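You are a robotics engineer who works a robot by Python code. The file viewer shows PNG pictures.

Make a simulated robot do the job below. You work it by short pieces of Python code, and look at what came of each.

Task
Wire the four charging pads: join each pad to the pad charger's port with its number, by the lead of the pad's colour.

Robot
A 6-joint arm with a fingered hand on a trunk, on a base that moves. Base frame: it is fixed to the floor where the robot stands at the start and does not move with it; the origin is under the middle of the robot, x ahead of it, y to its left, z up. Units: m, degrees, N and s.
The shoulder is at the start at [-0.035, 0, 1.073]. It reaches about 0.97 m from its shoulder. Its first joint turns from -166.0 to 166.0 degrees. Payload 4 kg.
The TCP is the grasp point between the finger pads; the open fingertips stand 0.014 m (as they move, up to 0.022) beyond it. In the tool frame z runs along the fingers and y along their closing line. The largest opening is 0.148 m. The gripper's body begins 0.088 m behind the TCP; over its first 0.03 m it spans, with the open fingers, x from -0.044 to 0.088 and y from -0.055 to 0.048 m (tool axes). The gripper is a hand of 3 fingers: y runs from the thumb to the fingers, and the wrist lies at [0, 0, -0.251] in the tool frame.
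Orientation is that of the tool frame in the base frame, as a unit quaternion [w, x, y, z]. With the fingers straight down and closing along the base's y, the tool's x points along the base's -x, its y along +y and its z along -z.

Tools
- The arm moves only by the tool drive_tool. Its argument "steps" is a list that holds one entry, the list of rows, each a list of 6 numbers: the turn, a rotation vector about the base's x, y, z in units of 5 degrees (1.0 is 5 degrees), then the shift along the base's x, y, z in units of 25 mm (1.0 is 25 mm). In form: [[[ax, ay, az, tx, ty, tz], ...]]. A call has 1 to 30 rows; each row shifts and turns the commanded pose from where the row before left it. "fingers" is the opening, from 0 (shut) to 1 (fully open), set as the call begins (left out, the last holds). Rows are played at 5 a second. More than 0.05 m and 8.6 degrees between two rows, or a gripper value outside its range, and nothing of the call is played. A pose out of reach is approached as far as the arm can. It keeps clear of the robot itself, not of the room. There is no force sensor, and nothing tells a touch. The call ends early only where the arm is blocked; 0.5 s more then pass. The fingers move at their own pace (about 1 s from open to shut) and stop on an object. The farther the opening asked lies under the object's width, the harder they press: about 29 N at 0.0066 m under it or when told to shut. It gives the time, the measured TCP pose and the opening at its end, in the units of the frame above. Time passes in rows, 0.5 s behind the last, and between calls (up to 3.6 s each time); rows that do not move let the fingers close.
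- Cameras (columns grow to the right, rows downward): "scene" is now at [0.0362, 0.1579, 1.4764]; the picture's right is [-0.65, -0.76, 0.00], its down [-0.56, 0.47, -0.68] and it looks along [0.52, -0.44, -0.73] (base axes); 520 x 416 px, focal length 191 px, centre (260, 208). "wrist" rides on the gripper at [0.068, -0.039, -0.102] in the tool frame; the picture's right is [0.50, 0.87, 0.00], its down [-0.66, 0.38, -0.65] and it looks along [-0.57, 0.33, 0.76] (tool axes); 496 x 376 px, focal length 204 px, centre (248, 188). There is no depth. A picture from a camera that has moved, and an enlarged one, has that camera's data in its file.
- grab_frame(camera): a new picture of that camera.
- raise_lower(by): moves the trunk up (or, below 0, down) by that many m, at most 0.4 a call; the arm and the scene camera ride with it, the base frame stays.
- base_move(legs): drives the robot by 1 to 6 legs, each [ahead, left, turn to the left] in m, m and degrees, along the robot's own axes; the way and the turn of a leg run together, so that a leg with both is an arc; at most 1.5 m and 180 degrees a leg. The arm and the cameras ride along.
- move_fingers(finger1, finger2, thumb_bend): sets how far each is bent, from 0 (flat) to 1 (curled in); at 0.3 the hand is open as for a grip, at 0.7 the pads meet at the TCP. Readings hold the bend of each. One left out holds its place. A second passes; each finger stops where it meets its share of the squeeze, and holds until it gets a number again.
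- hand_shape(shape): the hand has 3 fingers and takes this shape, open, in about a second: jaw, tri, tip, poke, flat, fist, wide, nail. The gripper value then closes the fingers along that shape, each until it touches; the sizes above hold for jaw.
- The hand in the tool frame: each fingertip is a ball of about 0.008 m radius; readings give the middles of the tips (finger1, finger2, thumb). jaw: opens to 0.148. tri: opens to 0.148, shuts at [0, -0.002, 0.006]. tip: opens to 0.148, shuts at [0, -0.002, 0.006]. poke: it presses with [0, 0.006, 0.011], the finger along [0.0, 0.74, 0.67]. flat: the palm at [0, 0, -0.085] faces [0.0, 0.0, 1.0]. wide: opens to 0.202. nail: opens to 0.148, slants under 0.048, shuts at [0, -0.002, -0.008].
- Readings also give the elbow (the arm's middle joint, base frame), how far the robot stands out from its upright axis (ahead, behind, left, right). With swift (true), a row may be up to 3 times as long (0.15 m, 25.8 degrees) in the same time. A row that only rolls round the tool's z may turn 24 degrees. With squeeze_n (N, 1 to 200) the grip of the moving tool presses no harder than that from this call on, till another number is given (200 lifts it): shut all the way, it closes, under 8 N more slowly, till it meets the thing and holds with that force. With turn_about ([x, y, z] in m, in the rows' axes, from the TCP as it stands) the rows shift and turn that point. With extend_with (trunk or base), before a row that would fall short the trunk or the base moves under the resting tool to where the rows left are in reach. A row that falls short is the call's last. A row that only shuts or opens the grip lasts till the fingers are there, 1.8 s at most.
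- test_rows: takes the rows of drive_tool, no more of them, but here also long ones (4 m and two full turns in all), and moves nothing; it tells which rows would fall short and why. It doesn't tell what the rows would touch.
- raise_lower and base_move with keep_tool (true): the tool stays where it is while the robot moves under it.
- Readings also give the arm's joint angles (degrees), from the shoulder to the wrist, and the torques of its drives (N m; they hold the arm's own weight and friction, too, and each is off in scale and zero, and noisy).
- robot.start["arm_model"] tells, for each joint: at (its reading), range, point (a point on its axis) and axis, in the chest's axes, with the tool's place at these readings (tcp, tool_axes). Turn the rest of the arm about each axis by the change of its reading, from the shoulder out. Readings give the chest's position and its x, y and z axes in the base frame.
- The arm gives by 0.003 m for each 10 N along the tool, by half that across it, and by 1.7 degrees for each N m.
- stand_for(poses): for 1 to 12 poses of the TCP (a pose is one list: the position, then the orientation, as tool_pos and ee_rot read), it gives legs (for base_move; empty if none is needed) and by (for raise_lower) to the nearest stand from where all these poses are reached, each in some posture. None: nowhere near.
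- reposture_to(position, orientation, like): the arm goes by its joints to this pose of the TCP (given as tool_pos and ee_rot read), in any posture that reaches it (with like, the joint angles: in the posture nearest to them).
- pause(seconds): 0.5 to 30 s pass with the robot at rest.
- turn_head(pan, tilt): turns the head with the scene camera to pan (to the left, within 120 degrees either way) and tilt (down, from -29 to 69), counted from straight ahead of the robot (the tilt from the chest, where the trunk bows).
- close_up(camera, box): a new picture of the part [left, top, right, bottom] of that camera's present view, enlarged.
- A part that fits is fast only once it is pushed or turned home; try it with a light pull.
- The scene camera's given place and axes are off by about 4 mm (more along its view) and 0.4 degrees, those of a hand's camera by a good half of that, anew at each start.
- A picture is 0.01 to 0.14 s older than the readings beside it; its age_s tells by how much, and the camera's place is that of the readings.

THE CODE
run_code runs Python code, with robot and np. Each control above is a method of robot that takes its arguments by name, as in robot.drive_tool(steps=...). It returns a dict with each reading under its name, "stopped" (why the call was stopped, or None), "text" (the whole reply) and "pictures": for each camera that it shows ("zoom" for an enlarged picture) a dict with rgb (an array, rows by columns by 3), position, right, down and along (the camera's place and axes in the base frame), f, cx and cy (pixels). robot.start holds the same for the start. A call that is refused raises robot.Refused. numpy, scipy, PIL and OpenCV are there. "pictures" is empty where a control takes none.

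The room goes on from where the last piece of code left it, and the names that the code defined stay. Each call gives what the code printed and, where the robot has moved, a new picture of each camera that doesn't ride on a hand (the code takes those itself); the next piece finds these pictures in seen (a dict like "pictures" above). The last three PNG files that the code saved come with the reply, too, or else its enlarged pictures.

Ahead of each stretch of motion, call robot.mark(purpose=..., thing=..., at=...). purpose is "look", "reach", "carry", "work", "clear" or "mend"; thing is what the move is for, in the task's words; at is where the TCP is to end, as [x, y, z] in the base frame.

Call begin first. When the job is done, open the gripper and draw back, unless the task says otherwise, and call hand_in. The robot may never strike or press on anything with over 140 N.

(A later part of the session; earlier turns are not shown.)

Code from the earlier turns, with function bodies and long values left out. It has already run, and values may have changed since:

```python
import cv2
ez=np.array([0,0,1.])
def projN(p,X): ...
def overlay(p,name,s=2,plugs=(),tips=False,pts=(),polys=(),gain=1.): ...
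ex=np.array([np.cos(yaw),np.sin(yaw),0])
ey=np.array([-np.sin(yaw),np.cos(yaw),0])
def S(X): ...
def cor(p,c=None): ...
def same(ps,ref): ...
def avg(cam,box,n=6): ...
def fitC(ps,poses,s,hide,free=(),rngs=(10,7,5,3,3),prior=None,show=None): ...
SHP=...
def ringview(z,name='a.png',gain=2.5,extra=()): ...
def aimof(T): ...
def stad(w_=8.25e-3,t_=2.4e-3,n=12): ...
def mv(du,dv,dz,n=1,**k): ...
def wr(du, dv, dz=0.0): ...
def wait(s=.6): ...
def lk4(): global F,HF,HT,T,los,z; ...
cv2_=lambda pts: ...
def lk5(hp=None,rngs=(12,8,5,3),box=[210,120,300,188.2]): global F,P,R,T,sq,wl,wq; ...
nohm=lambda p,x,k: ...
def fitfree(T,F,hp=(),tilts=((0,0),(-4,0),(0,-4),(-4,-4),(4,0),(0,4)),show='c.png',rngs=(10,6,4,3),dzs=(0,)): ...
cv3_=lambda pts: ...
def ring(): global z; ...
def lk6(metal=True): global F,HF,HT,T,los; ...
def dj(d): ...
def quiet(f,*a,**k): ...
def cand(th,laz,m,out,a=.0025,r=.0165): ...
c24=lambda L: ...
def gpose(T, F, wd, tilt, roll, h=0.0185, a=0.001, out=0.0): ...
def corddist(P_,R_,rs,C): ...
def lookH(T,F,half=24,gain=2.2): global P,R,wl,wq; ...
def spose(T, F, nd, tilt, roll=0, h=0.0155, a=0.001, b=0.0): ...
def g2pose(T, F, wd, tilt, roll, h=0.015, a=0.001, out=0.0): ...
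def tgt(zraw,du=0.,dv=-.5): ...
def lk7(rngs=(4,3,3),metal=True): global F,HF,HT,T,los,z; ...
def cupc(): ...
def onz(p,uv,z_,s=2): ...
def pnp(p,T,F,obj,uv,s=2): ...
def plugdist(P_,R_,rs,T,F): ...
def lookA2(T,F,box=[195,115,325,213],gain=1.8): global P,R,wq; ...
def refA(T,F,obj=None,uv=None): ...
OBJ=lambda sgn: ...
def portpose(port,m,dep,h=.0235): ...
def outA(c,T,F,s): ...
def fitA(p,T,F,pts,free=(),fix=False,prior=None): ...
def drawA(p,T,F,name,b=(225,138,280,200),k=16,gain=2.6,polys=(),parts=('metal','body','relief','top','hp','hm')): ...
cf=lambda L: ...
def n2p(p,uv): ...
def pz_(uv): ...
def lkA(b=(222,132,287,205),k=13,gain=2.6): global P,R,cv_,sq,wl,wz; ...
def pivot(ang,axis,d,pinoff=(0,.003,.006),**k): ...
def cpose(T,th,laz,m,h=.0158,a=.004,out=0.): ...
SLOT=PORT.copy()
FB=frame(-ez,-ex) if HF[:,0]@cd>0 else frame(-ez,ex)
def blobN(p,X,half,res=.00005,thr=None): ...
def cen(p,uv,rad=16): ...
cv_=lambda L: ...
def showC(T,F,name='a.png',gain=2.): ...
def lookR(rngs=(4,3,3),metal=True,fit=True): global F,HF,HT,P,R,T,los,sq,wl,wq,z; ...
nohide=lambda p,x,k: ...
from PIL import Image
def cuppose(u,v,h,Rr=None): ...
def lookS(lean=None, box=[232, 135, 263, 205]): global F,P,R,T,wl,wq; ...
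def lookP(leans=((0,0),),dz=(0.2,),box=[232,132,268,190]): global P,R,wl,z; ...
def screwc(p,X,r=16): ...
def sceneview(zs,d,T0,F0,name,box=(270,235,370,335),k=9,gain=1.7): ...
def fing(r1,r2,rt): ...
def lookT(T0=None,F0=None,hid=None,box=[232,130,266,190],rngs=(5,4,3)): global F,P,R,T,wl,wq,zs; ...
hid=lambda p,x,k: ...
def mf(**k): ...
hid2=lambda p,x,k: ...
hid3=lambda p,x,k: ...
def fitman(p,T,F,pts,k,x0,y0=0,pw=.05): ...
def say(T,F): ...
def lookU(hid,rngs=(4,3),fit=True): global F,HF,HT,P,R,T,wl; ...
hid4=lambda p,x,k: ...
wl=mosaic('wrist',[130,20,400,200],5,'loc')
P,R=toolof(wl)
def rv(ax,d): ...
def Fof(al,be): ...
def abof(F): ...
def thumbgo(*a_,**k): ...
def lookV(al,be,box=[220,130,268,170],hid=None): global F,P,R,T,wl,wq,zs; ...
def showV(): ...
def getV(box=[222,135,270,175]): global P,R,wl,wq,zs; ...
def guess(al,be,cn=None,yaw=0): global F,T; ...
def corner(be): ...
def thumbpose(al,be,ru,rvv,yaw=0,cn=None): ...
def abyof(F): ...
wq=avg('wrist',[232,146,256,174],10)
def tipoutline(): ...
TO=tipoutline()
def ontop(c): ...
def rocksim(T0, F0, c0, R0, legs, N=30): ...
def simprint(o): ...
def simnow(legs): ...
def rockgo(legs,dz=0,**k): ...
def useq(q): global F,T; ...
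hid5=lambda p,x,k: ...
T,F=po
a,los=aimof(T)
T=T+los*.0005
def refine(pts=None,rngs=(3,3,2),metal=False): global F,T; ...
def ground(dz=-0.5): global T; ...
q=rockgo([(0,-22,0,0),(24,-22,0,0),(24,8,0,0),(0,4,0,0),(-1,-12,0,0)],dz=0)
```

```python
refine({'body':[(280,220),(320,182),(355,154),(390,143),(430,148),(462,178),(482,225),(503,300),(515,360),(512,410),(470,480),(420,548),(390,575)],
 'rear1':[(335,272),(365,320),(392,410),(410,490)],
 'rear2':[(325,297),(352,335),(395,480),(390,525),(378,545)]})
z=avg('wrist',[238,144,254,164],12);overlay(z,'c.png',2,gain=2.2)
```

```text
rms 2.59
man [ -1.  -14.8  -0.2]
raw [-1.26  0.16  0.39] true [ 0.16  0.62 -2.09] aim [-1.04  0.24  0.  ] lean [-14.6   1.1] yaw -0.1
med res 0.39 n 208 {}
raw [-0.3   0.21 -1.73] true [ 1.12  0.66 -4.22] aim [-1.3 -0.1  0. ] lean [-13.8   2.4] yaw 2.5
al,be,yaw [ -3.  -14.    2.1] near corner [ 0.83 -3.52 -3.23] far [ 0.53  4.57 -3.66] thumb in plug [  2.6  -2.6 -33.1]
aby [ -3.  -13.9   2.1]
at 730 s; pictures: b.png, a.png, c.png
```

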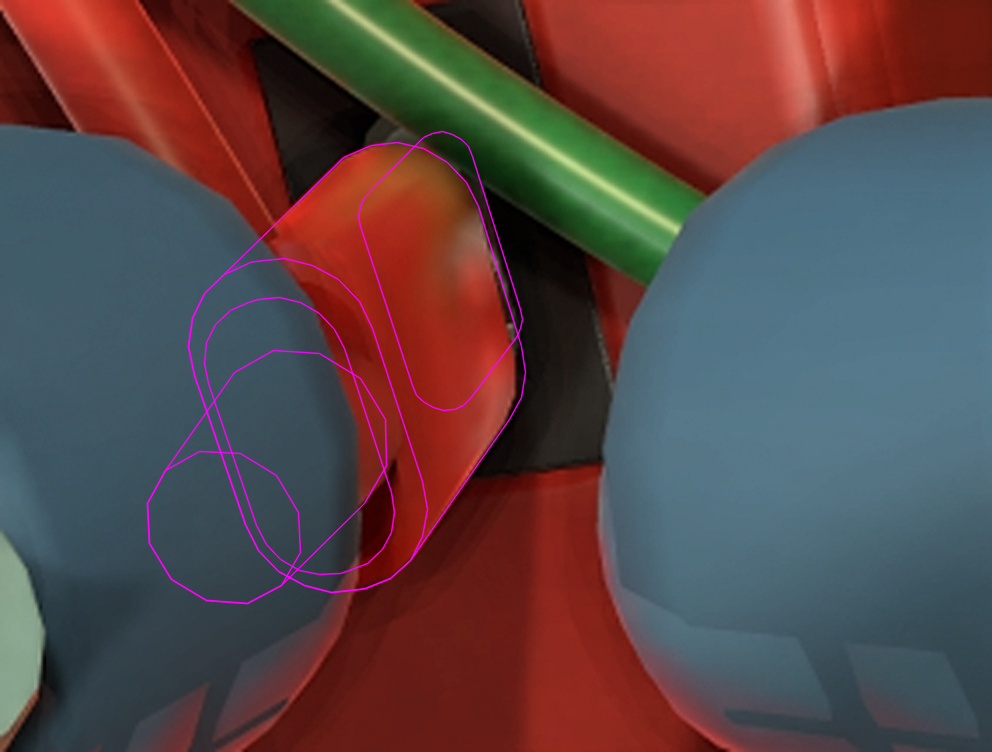

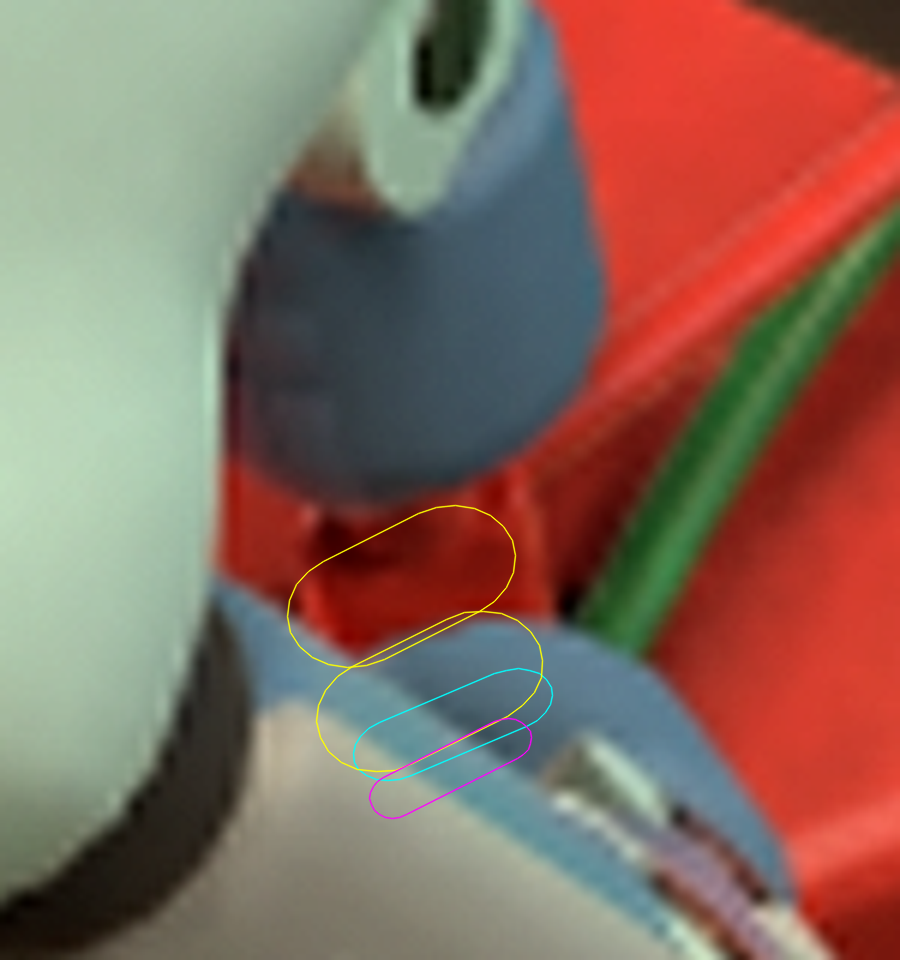

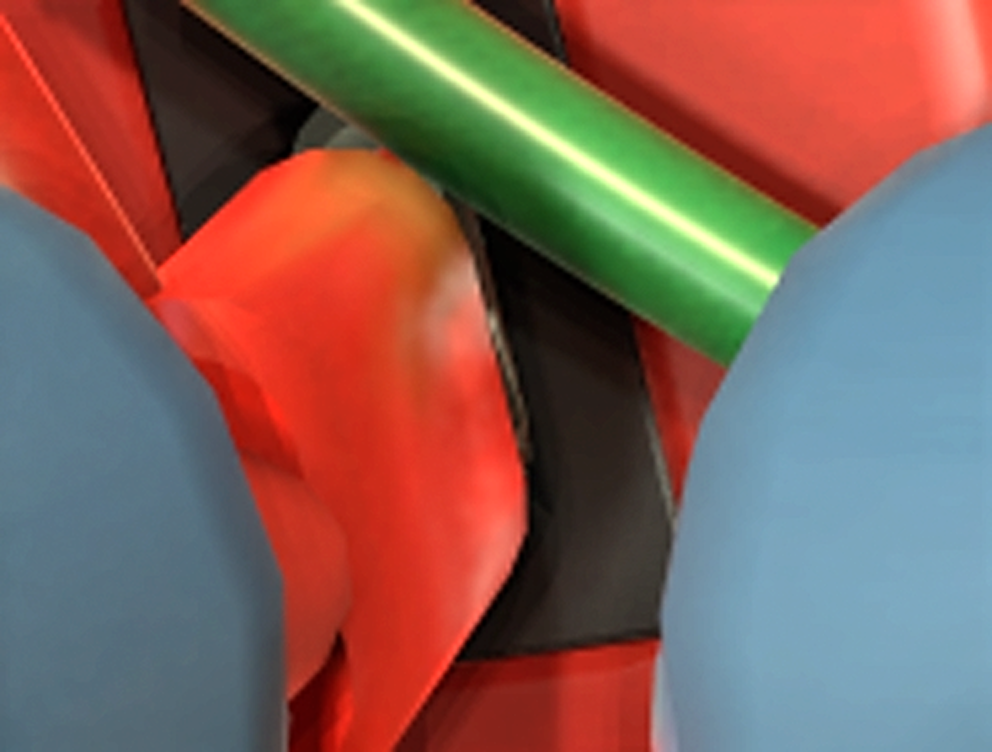

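```python
wq=avg('wrist',[234,143,258,171],12);same([wq],wl)
im=cv2.resize(np.clip(wq['rgb']*2.0,0,255).astype(np.uint8),None,fx=2,fy=2,interpolation=cv2.INTER_CUBIC);Image.fromarray(im).save('c.png')
g=wq['rgb'][...,0].astype(float);g=np.clip((g-50)*3.,0,255).astype(np.uint8);Image.fromarray(cv2.resize(g,None,fx=2,fy=2,interpolation=cv2.INTER_CUBIC)).save('b.png')
```

```text
at 730 s; pictures: c.png, b.png
```

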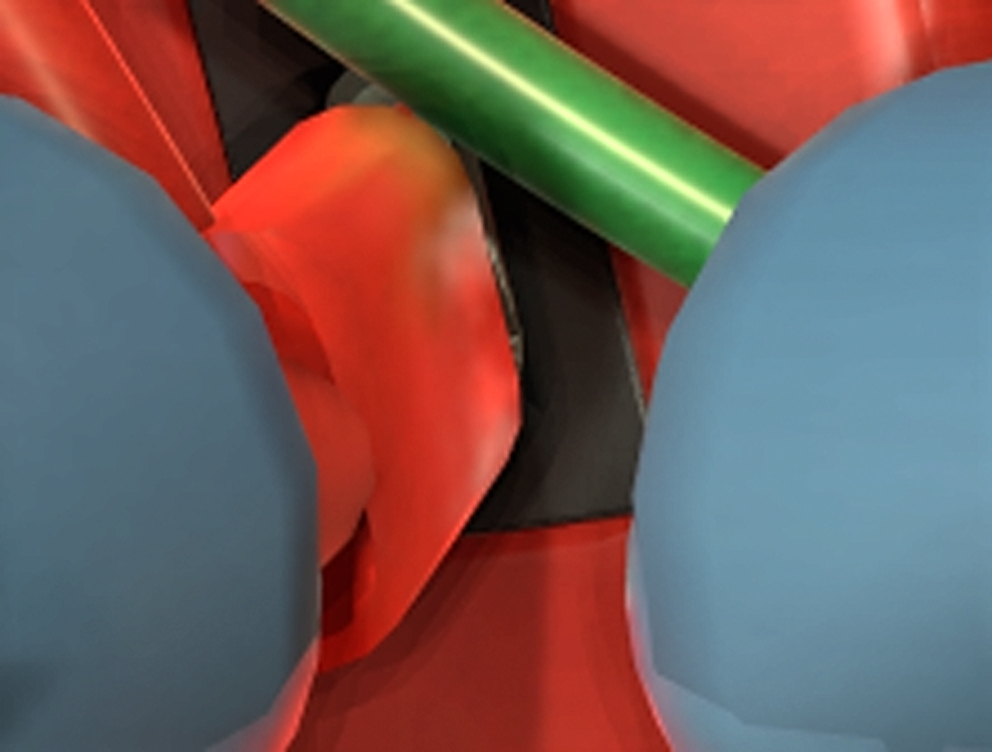

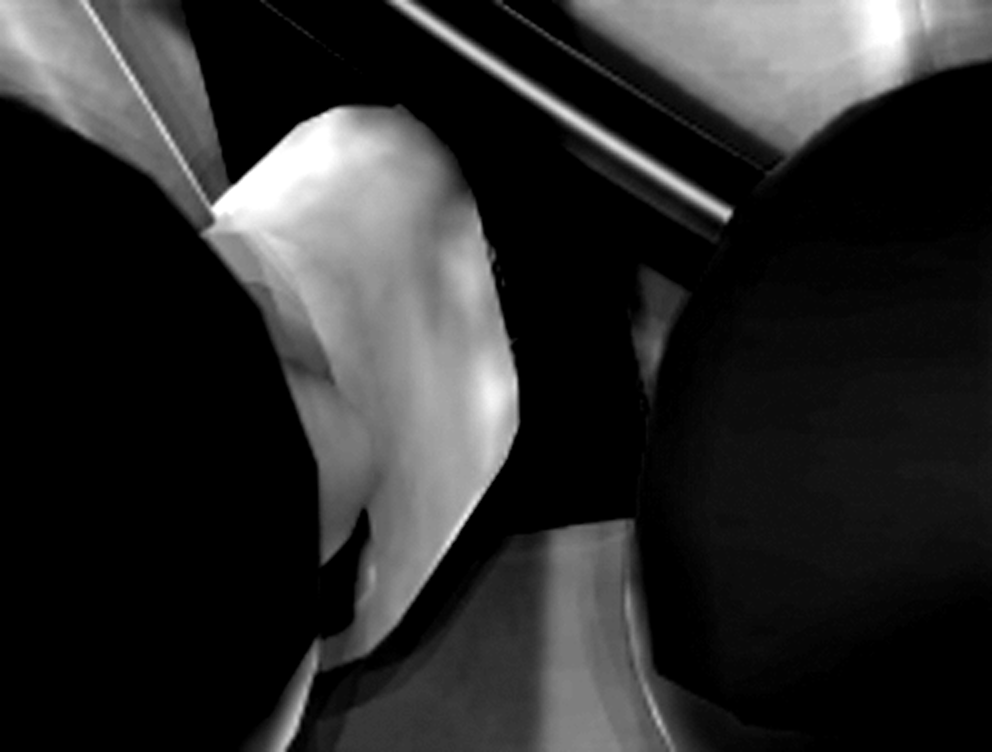

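```python
pts={'body':[(214,206),(255,164),(300,123),(340,106),(380,107),(425,121),(455,155),(475,210),(495,280),(512,350),(519,400),(516,440),(490,485),(440,562),(400,624),(368,654),(325,670)],
 'rear2':[(250,282),(285,300),(315,335),(331,380),(368,515),(366,570),(350,622),(325,636)],
 'relief':[(368,440),(370,490),(345,545),(322,566)]}
guess(-1,-14,cn=(-1,-4,-.3));T,F=fitman(wq,T,F,pts,2,0,pw=.15);showV();print(np.round(abyof(F),1))
def bythumb(L=29.0):
    global T
    a,los=aimof(T);Tt=T+los*.002;c=F.T@(P+R@wl['tips'][2]-Tt)*1000;T=T+los*((L+c[2])*.001)/(los@F[:,2]);Tt=T+los*.002
    print('by thumb: near',(S(Tt+F[:,0]*.00405-SLOT)*1000).round(2),'far',(S(Tt-F[:,0]*.00405-SLOT)*1000).round(2),'thumb',(F.T@(P+R@wl['tips'][2]-Tt)*1000).round(1))
bythumb(29.5)
```

```text
rms 1.2
raw [-0.72  0.28  0.13] true [ 0.71  0.73 -2.35] aim [-0.65  0.3   0.  ] lean [-16.4   0.6] yaw -0.9
al,be,yaw [ -0.3 -16.6  -0.9] near corner [ 0.2  -3.46 -1.56] far [ 0.34  4.64 -1.61] thumb in plug [  1.4  -4.1 -31.1]
[ -0.3 -16.6  -0.9]
by thumb: near [-0.61 -3.71 -0.15] far [-0.48  4.38 -0.2 ] thumb [  1.2  -4.5 -29.5]
at 730 s; pictures: b.png, a.png
```

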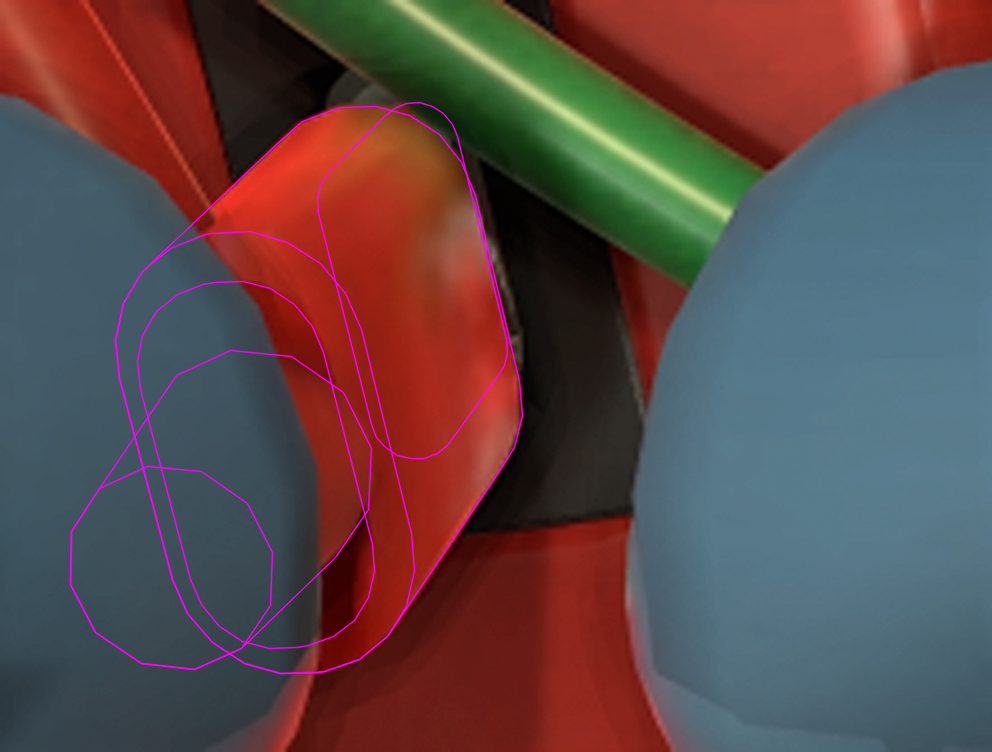

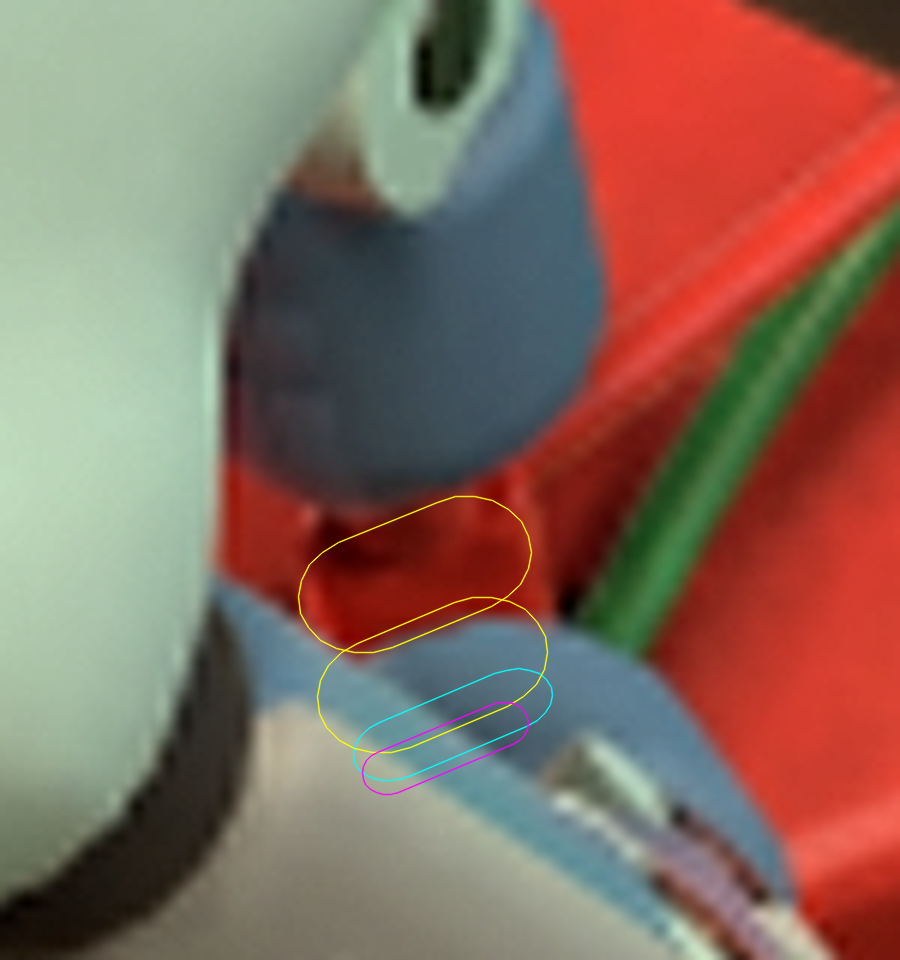

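```python
F_keep,T_keep=F.copy(),T.copy()
im=wq['rgb'].astype(float);blue=cv2.dilate(((im[...,2]>im[...,0]*1.15)&(im[...,2]>35)).astype(np.uint8),np.ones((7,7),np.uint8))
def hd(p,x,k):
    xi=np.clip(np.round(x).astype(int),0,[blue.shape[1]-1,blue.shape[0]-1]);return (blue[xi[:,1],xi[:,0]]>0)|(k in('top','metal','rear1'))
th_=P+R@wl['tips'][2]
def pr(i,T_,F_):
    a,los=aimof(T_);return np.array([((F_.T@(th_-(T_+los*.002)))[2]*1000+29.4)*3])
(po,),_=fitC([wq],[(T,F)],SHP,hd,rngs=(4,3,2,2),prior=pr);T,F=po;showV();print(np.round(abyof(F),1))
im=np.array(Image.open('b.png'));c=cor(wq)
for zz,col in ((-.0005,(0,255,255)),):
    for st in (stad(8.9e-3,3.16e-3),stad(10.3e-3,4.56e-3)):
        cv2.polylines(im,[np.round(np.array([projN(c,SLOT+ex*.00012+ez*zz+FB@x) for x in st])*2).astype(np.int32)],True,col,1,cv2.LINE_AA)
Image.fromarray(im).save('b.png')
z=avg('wrist',[236,138,256,162],12);same([z],wl);ringview(z,extra=[([SLOT+FB@x for x in stad(8.9e-3,3.16e-3)],(0,255,255))],gain=2.5)
```

```text
med res 0.29 n 297 {}
raw [-1.11  0.2   0.8 ] true [ 0.33  0.65 -1.68] aim [-0.64  0.35  0.  ] lean [-16.5   0.5] yaw -1.0
al,be,yaw [ -0.2 -16.8  -1.1] near corner [-0.19 -3.54 -0.9 ] far [-0.04  4.56 -0.92] thumb in plug [  1.3  -4.4 -30.3]
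[ -0.2 -16.8  -1.1]
at 730 s; pictures: b.png, a.png
```

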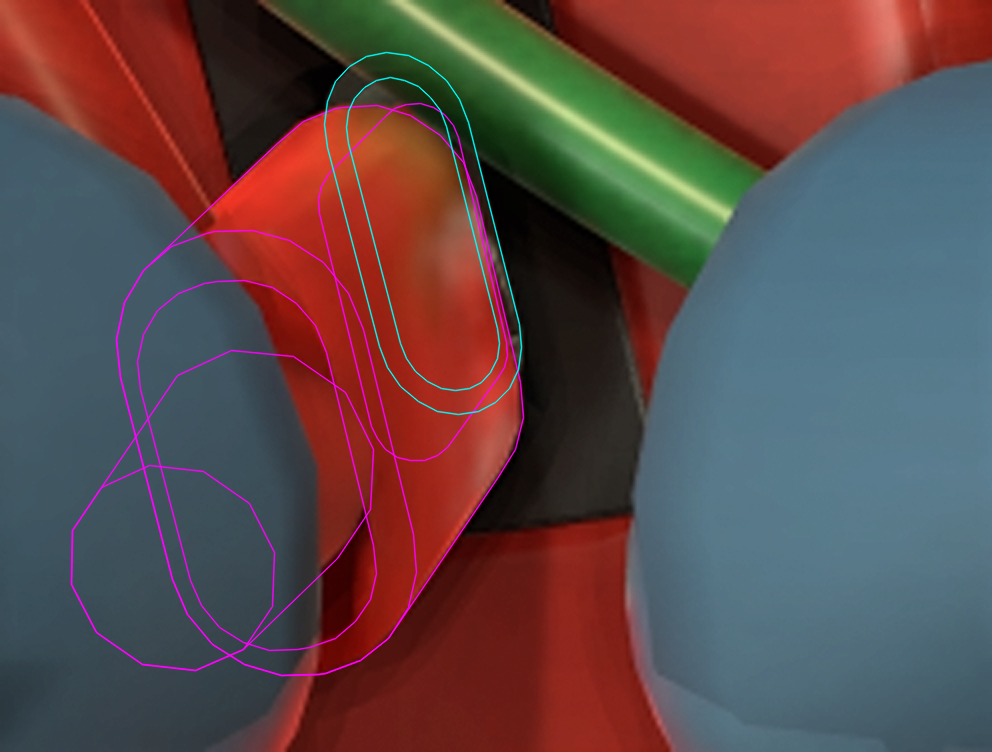

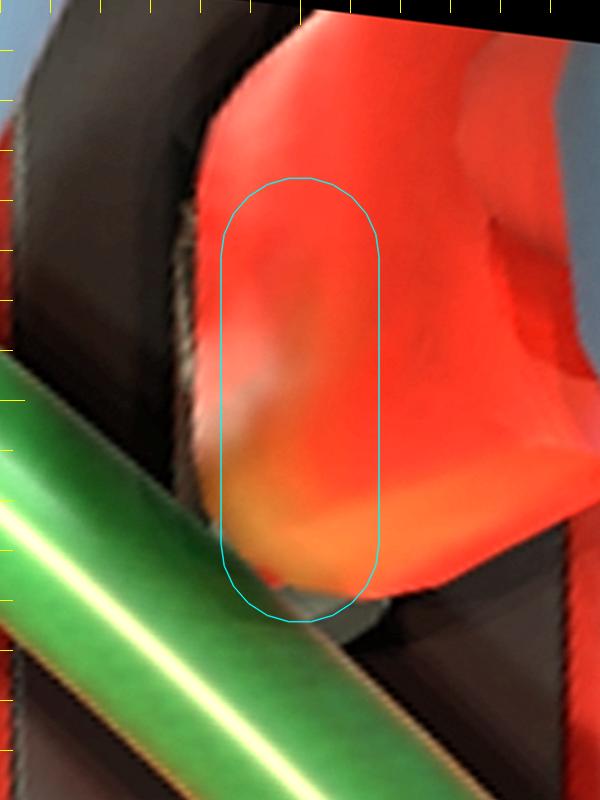

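```python
bythumb(29.6)
robot.mark(purpose="work",thing="press the red lead's small plug into the red pad's port",at=[float(x) for x in SLOT+(-ex*7+ey*10+ez*22)*.001])
q=rockgo([(-2,-1,0,4)],dz=-1.8)
getV([226,138,266,176]);useq(q);showV();overlay(wq,'c.png',2,gain=1.9)
```

```text
by thumb: near [-0.56 -3.65 -0.26] far [-0.41  4.45 -0.29] thumb [  1.1  -4.5 -29.6]
aby [ -0.2 -16.8  -1.1] tip [-0.48  0.4  -0.28] thumb [-4.6 -0.6 28.3] on top [  1.1  -4.3 -28.6] strut [ -5.8 -10.5] mismatch 10.8
aby [-2.  -1.  -0.8] tip [-0.43  0.4  -0.43] thumb [ 1.4  0.5 28.3] on top [  0.9  -2.3 -28.7] strut [  6.5 -10.5] mismatch 14.6
rows 4 t 731.3 pos [ 0.742  -0.1043  0.8499] err mm [ 0.7 -1.7 -0.5] deg [ 0.2  -0.14  0.04] j [-9.0, 40.9, 0.0, 84.7, -49.9, 42.5, -78.5] tq [0.1, -19.8, 0.17, -5.43, -0.23, 0.04, 0.02] bend [0.67, 0.67, 0.67] tips [[0.0118, 0.0057, 0.0058], [-0.0115, 0.0061, 0.0067], [-0.0004, -0.0143, 0.0064]]
['rs1', 'rs2', 'gs1', 'gs2'] tq [-19.8, -5.43] tcp [-8.59 11.67 25.87] [[-18.7, 4.9, 18.2], [-1.2, 20.3, 16.7], [2.1, 0.4, 28.1]] r [13.1 13.  14.3] cmd-tcp [0.7 2.9 0.3]
raw [-1.37  0.19  1.32] true [-0.    0.5  -1.22] aim [-0.66  0.35  0.  ] lean [-1.  2.] yaw -0.7
al,be,yaw [-2.  -1.  -0.8] near corner [-0.48 -3.64 -0.29] far [-0.37  4.45 -0.58] thumb in plug [  0.9  -3.  -28.5]
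at 731 s; pictures: scene, b.png, a.png, c.png
```

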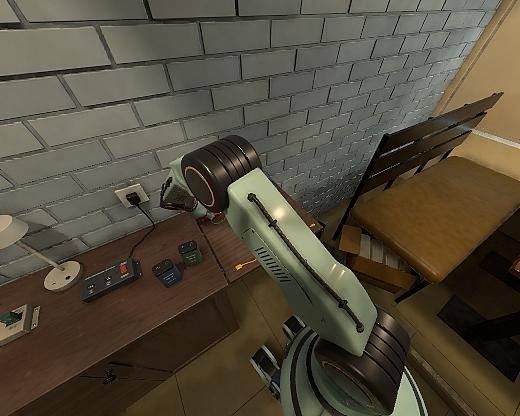

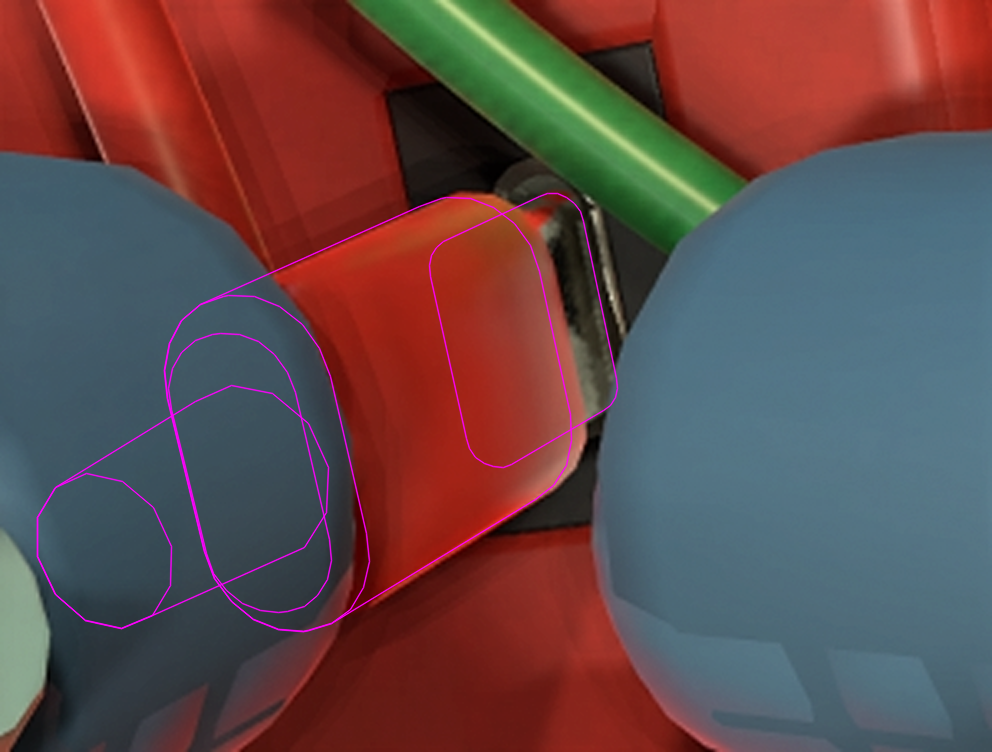

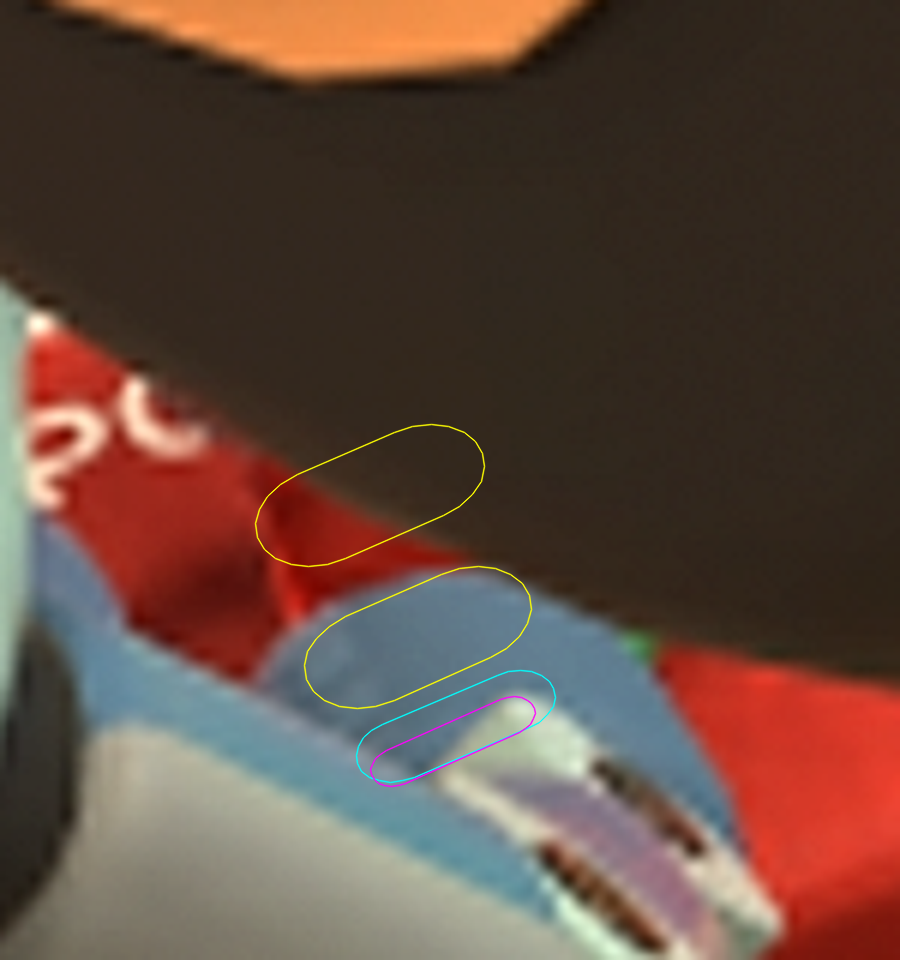

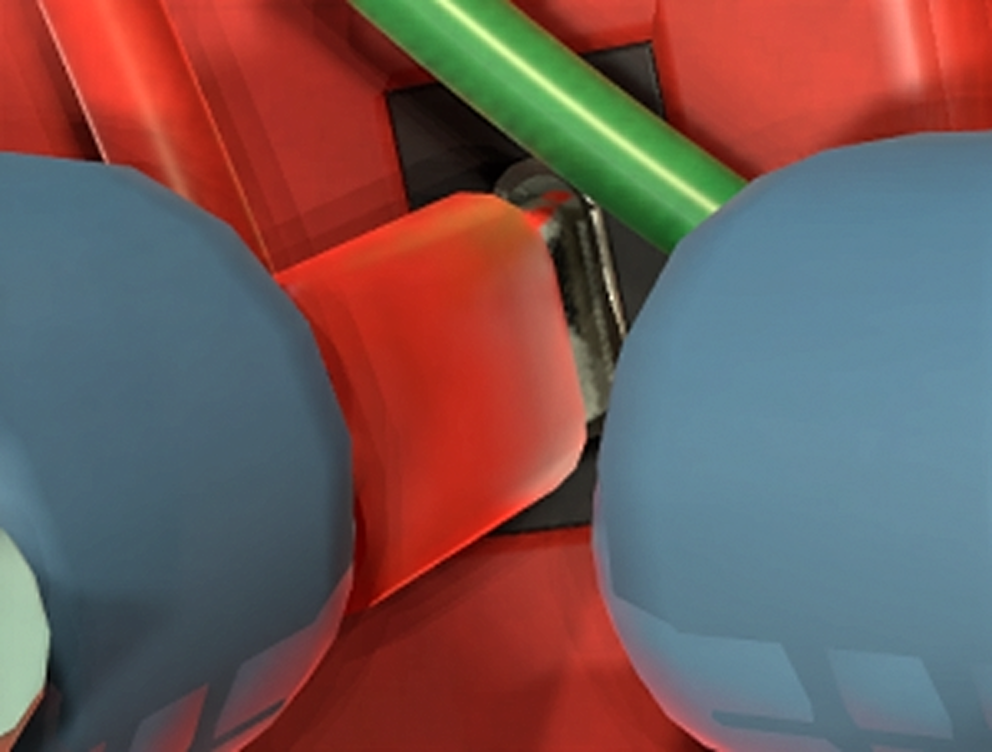

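```python
refine({'body':[(280,272),(370,232),(455,194),(490,195),(520,212),(545,250),(562,320),(580,400),(585,440),(572,474),(480,538),(372,604)],
 'rear1':[(325,300),(352,350),(372,430),(385,520)]})
bythumb(29.5)
z=avg('wrist',[238,140,260,166],12);same([z],wl);ringview(z,extra=[([SLOT+FB@x for x in stad(8.9e-3,3.16e-3)],(0,255,255))],gain=2.5);overlay(z,'c.png',2,gain=2.6)
```

```text
rms 1.21
man [-0.9 -2.9 -1.9]
raw [-1.89  0.3   1.85] true [-0.53  0.6  -0.69] aim [-0.9   0.52  0.  ] lean [-2.9  1. ] yaw -1.9
med res 0.16 n 223 {}
raw [-1.46  0.18  0.57] true [-0.1   0.48 -1.98] aim [-1.16  0.24  0.  ] lean [-1.9  2.1] yaw -0.6
al,be,yaw [-2.1 -1.9 -0.6] near corner [-0.57 -3.66 -1.04] far [-0.48  4.43 -1.34] thumb in plug [  1.   -3.6 -29.2]
aby [-2.1 -1.9 -0.6]
by thumb: near [-0.41 -3.63 -1.33] far [-0.32  4.47 -1.63] thumb [  1.1  -3.4 -29.5]
at 731 s; pictures: b.png, a.png, c.png
```

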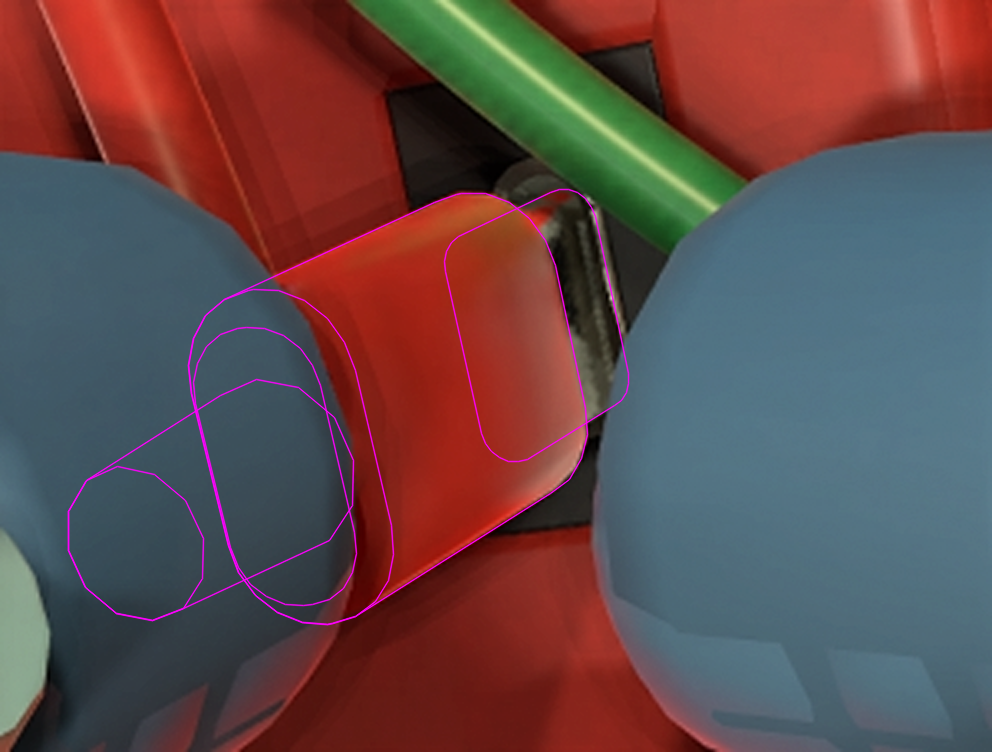

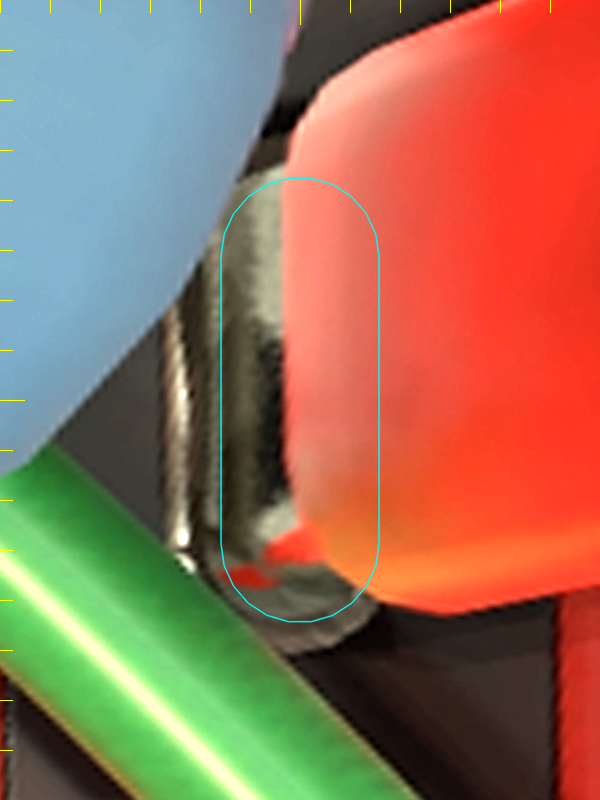

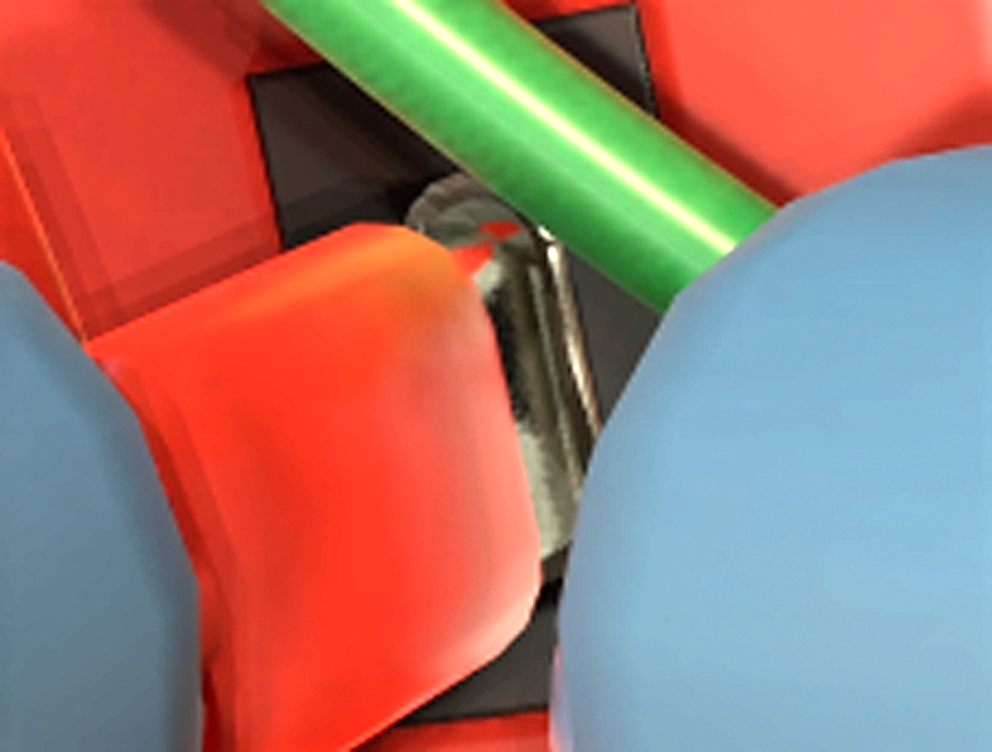

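```python
q=rockgo([(0,0,9,-7)],dz=-2.2,squeeze_n=16)
getV([226,136,266,176]);useq(q);T=T-ez*.001;showV();overlay(wq,'c.png',2,gain=1.9)
```

```text
aby [-2.1 -1.9 -0.6] tip [-0.37  0.42 -1.48] thumb [ 2.1  0.4 27.3] on top [  1.1  -3.4 -28.7] strut [  7.9 -10.4] mismatch 14.2
aby [-0.   0.  -0.6] tip [-0.37  0.42 -1.59] thumb [ 3.9 -1.3 27. ] on top [  1.7  -4.3 -28.6] strut [8.  6.2] mismatch 6.7
rows 7 t 733.0 pos [ 0.7451 -0.1072  0.8517] err mm [ 2.3 -2.8  0.8] deg [ 0.08 -0.16 -0.57] j [-5.4, 42.6, 0.0, 76.3, -29.2, 47.6, -100.4] tq [0.63, -18.6, 0.09, -5.02, 0.21, 0.01, -0.04] bend [0.67, 0.67, 0.67] tips [[0.0118, 0.0057, 0.0058], [-0.0115, 0.0061, 0.0067], [-0.0004, -0.013, 0.0059]]
['rs1', 'rs2', 'gs1', 'gs2', 'three', 'rt'] tq [-18.6, -5.02] tcp [-6.2   9.48 27.96] [[-17.5, 3.7, 21.2], [-0.2, 19.2, 18.8], [3.6, -0.9, 27.1]] r [13.1 13.  13. ] cmd-tcp [ 0.1  3.5 -1.2]
raw [-1.04  0.01 -0.75] true [-0.07  0.6  -3.42] aim [-1.32 -0.15  0.  ] lean [-0. -0.] yaw -0.6
al,be,yaw [-0.   0.  -0.6] near corner [-0.41 -3.63 -2.59] far [-0.33  4.47 -2.59] thumb in plug [  1.3  -4.  -29.7]
at 733 s; pictures: scene, b.png, a.png, c.png
```

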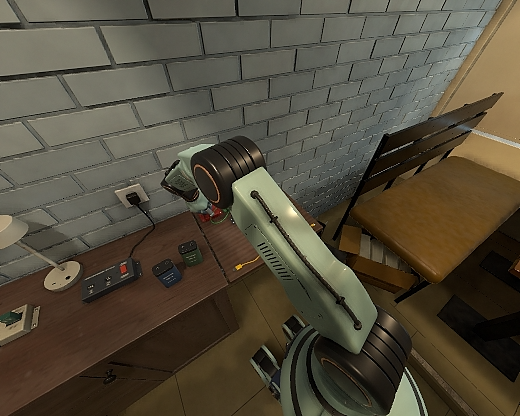

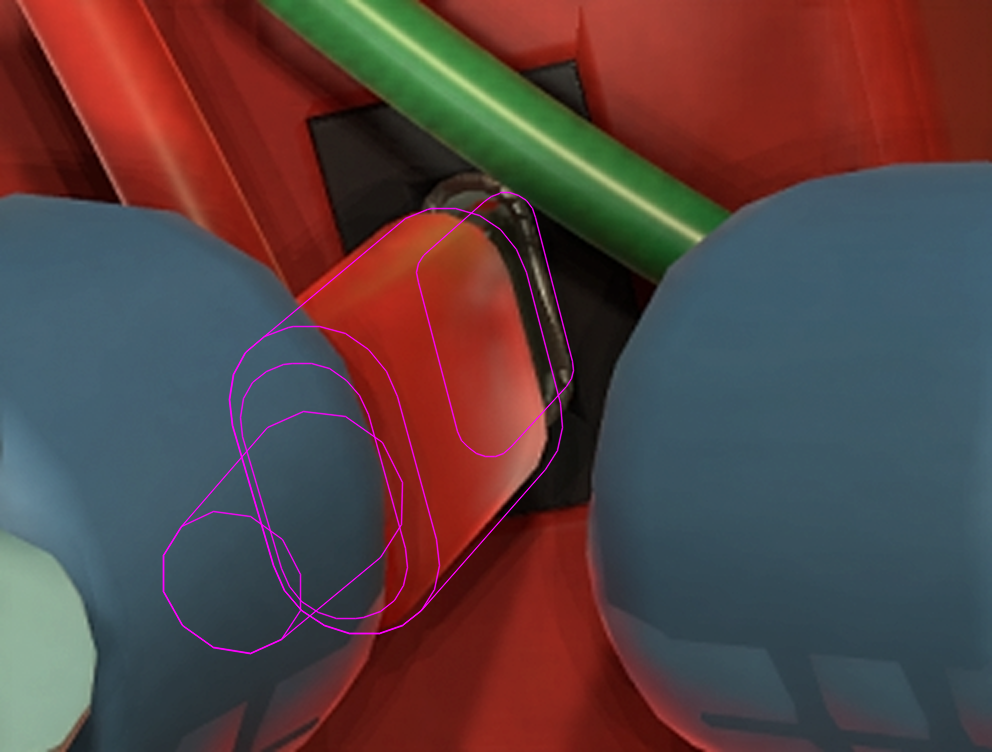

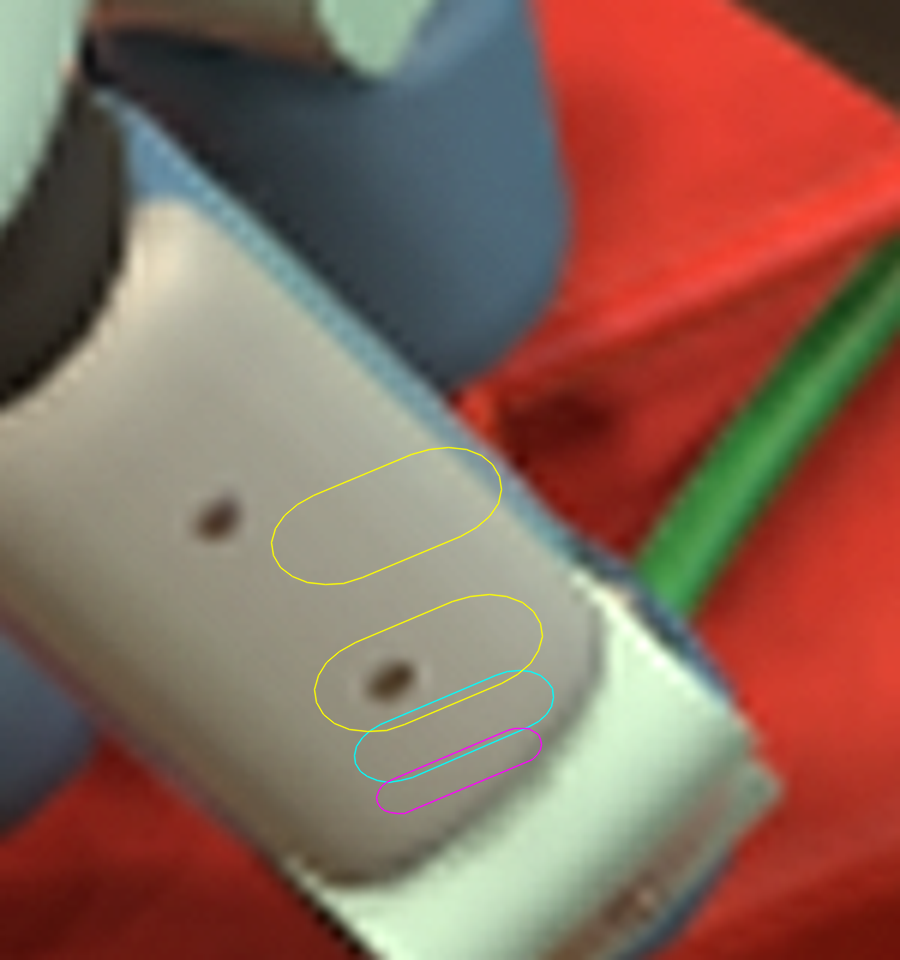

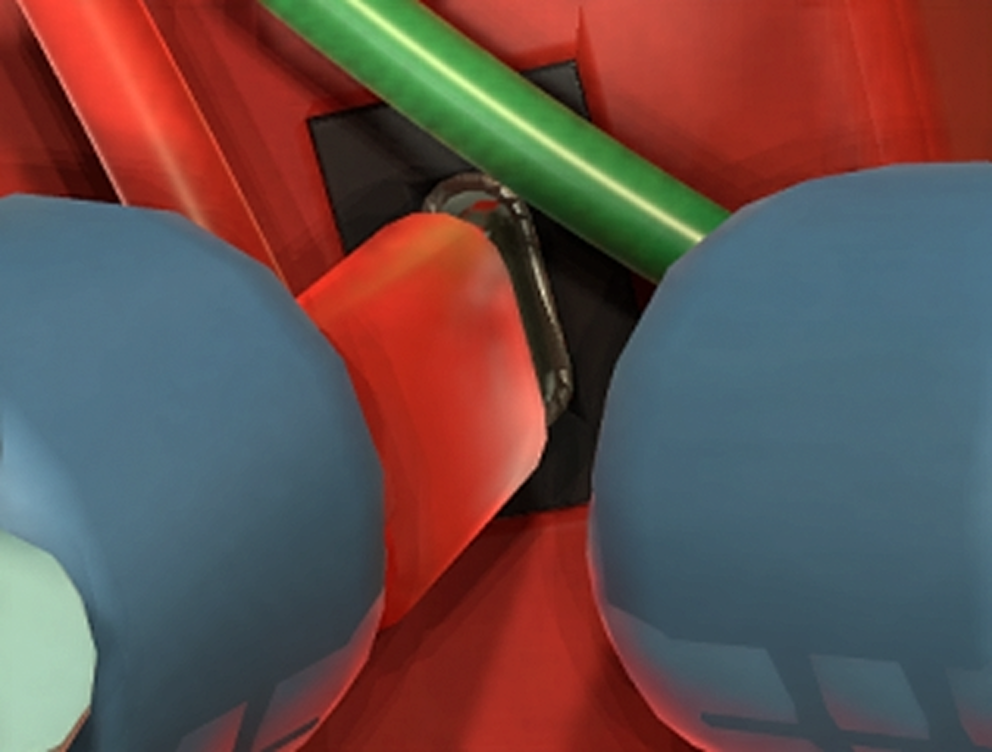

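```python
T=T+ex*.0005;refine(rngs=(4,3,2));bythumb(29.5)
mv(0,0,-3.0,2)
getV([226,136,266,176]);T=T-ez*.001;refine(rngs=(7,5,3,2));bythumb(29.5);overlay(wq,'c.png',2,gain=1.9)
```

```text
med res 0.11 n 190 {}
raw [-0.83 -0.11  0.22] true [ 0.16  0.48 -2.44] aim [-0.74 -0.06  0.  ] lean [ 0.2 -0.1] yaw -0.3
al,be,yaw [ 0.1  0.2 -0.3] near corner [-0.16 -3.75 -1.62] far [-0.13  4.35 -1.61] thumb in plug [  1.1  -3.6 -28.8]
aby [ 0.1  0.2 -0.3]
by thumb: near [ 0.11 -3.6  -2.35] far [ 0.14  4.5  -2.34] thumb [  1.3  -3.4 -29.5]
None t 733.8 [0.7432, -0.1071, 0.8486] tq [-0.07, -16.9, 0.24, -3.74, 0.36, -0.08, 0.01] tips [[0.0118, 0.0057, 0.0058], [-0.0115, 0.0061, 0.0067], [0.0003, -0.0138, 0.0055]]
['rs1', 'rs2', 'gs1', 'gs2'] tq [-16.9, -3.74] tcp [-6.72  8.56 25.62] [[-17.9, 2.8, 18.9], [-0.7, 18.3, 16.5], [3.0, -2.7, 25.6]] r [13.1 13.  13.8] cmd-tcp [ 0.6  4.4 -1.9]
med res 0.59 n 131 {}
raw [-1.86 -0.48  2.04] true [-0.86  0.13 -0.61] aim [-1.09 -0.01  0.  ] lean [ 0.2 -2.6] yaw 6.9
al,be,yaw [2.7 0.2 6.9] near corner [-0.68 -4.08  0.02] far [-1.65  3.96  0.4 ] thumb in plug [  1.9  -3.9 -25.5]
aby [ 2.6 -0.1  6.9]
by thumb: near [ 0.84 -3.16 -3.98] far [-0.13  4.87 -3.61] thumb [  2.5  -2.2 -29.5]
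at 734 s; pictures: scene, b.png, a.png, c.png
```

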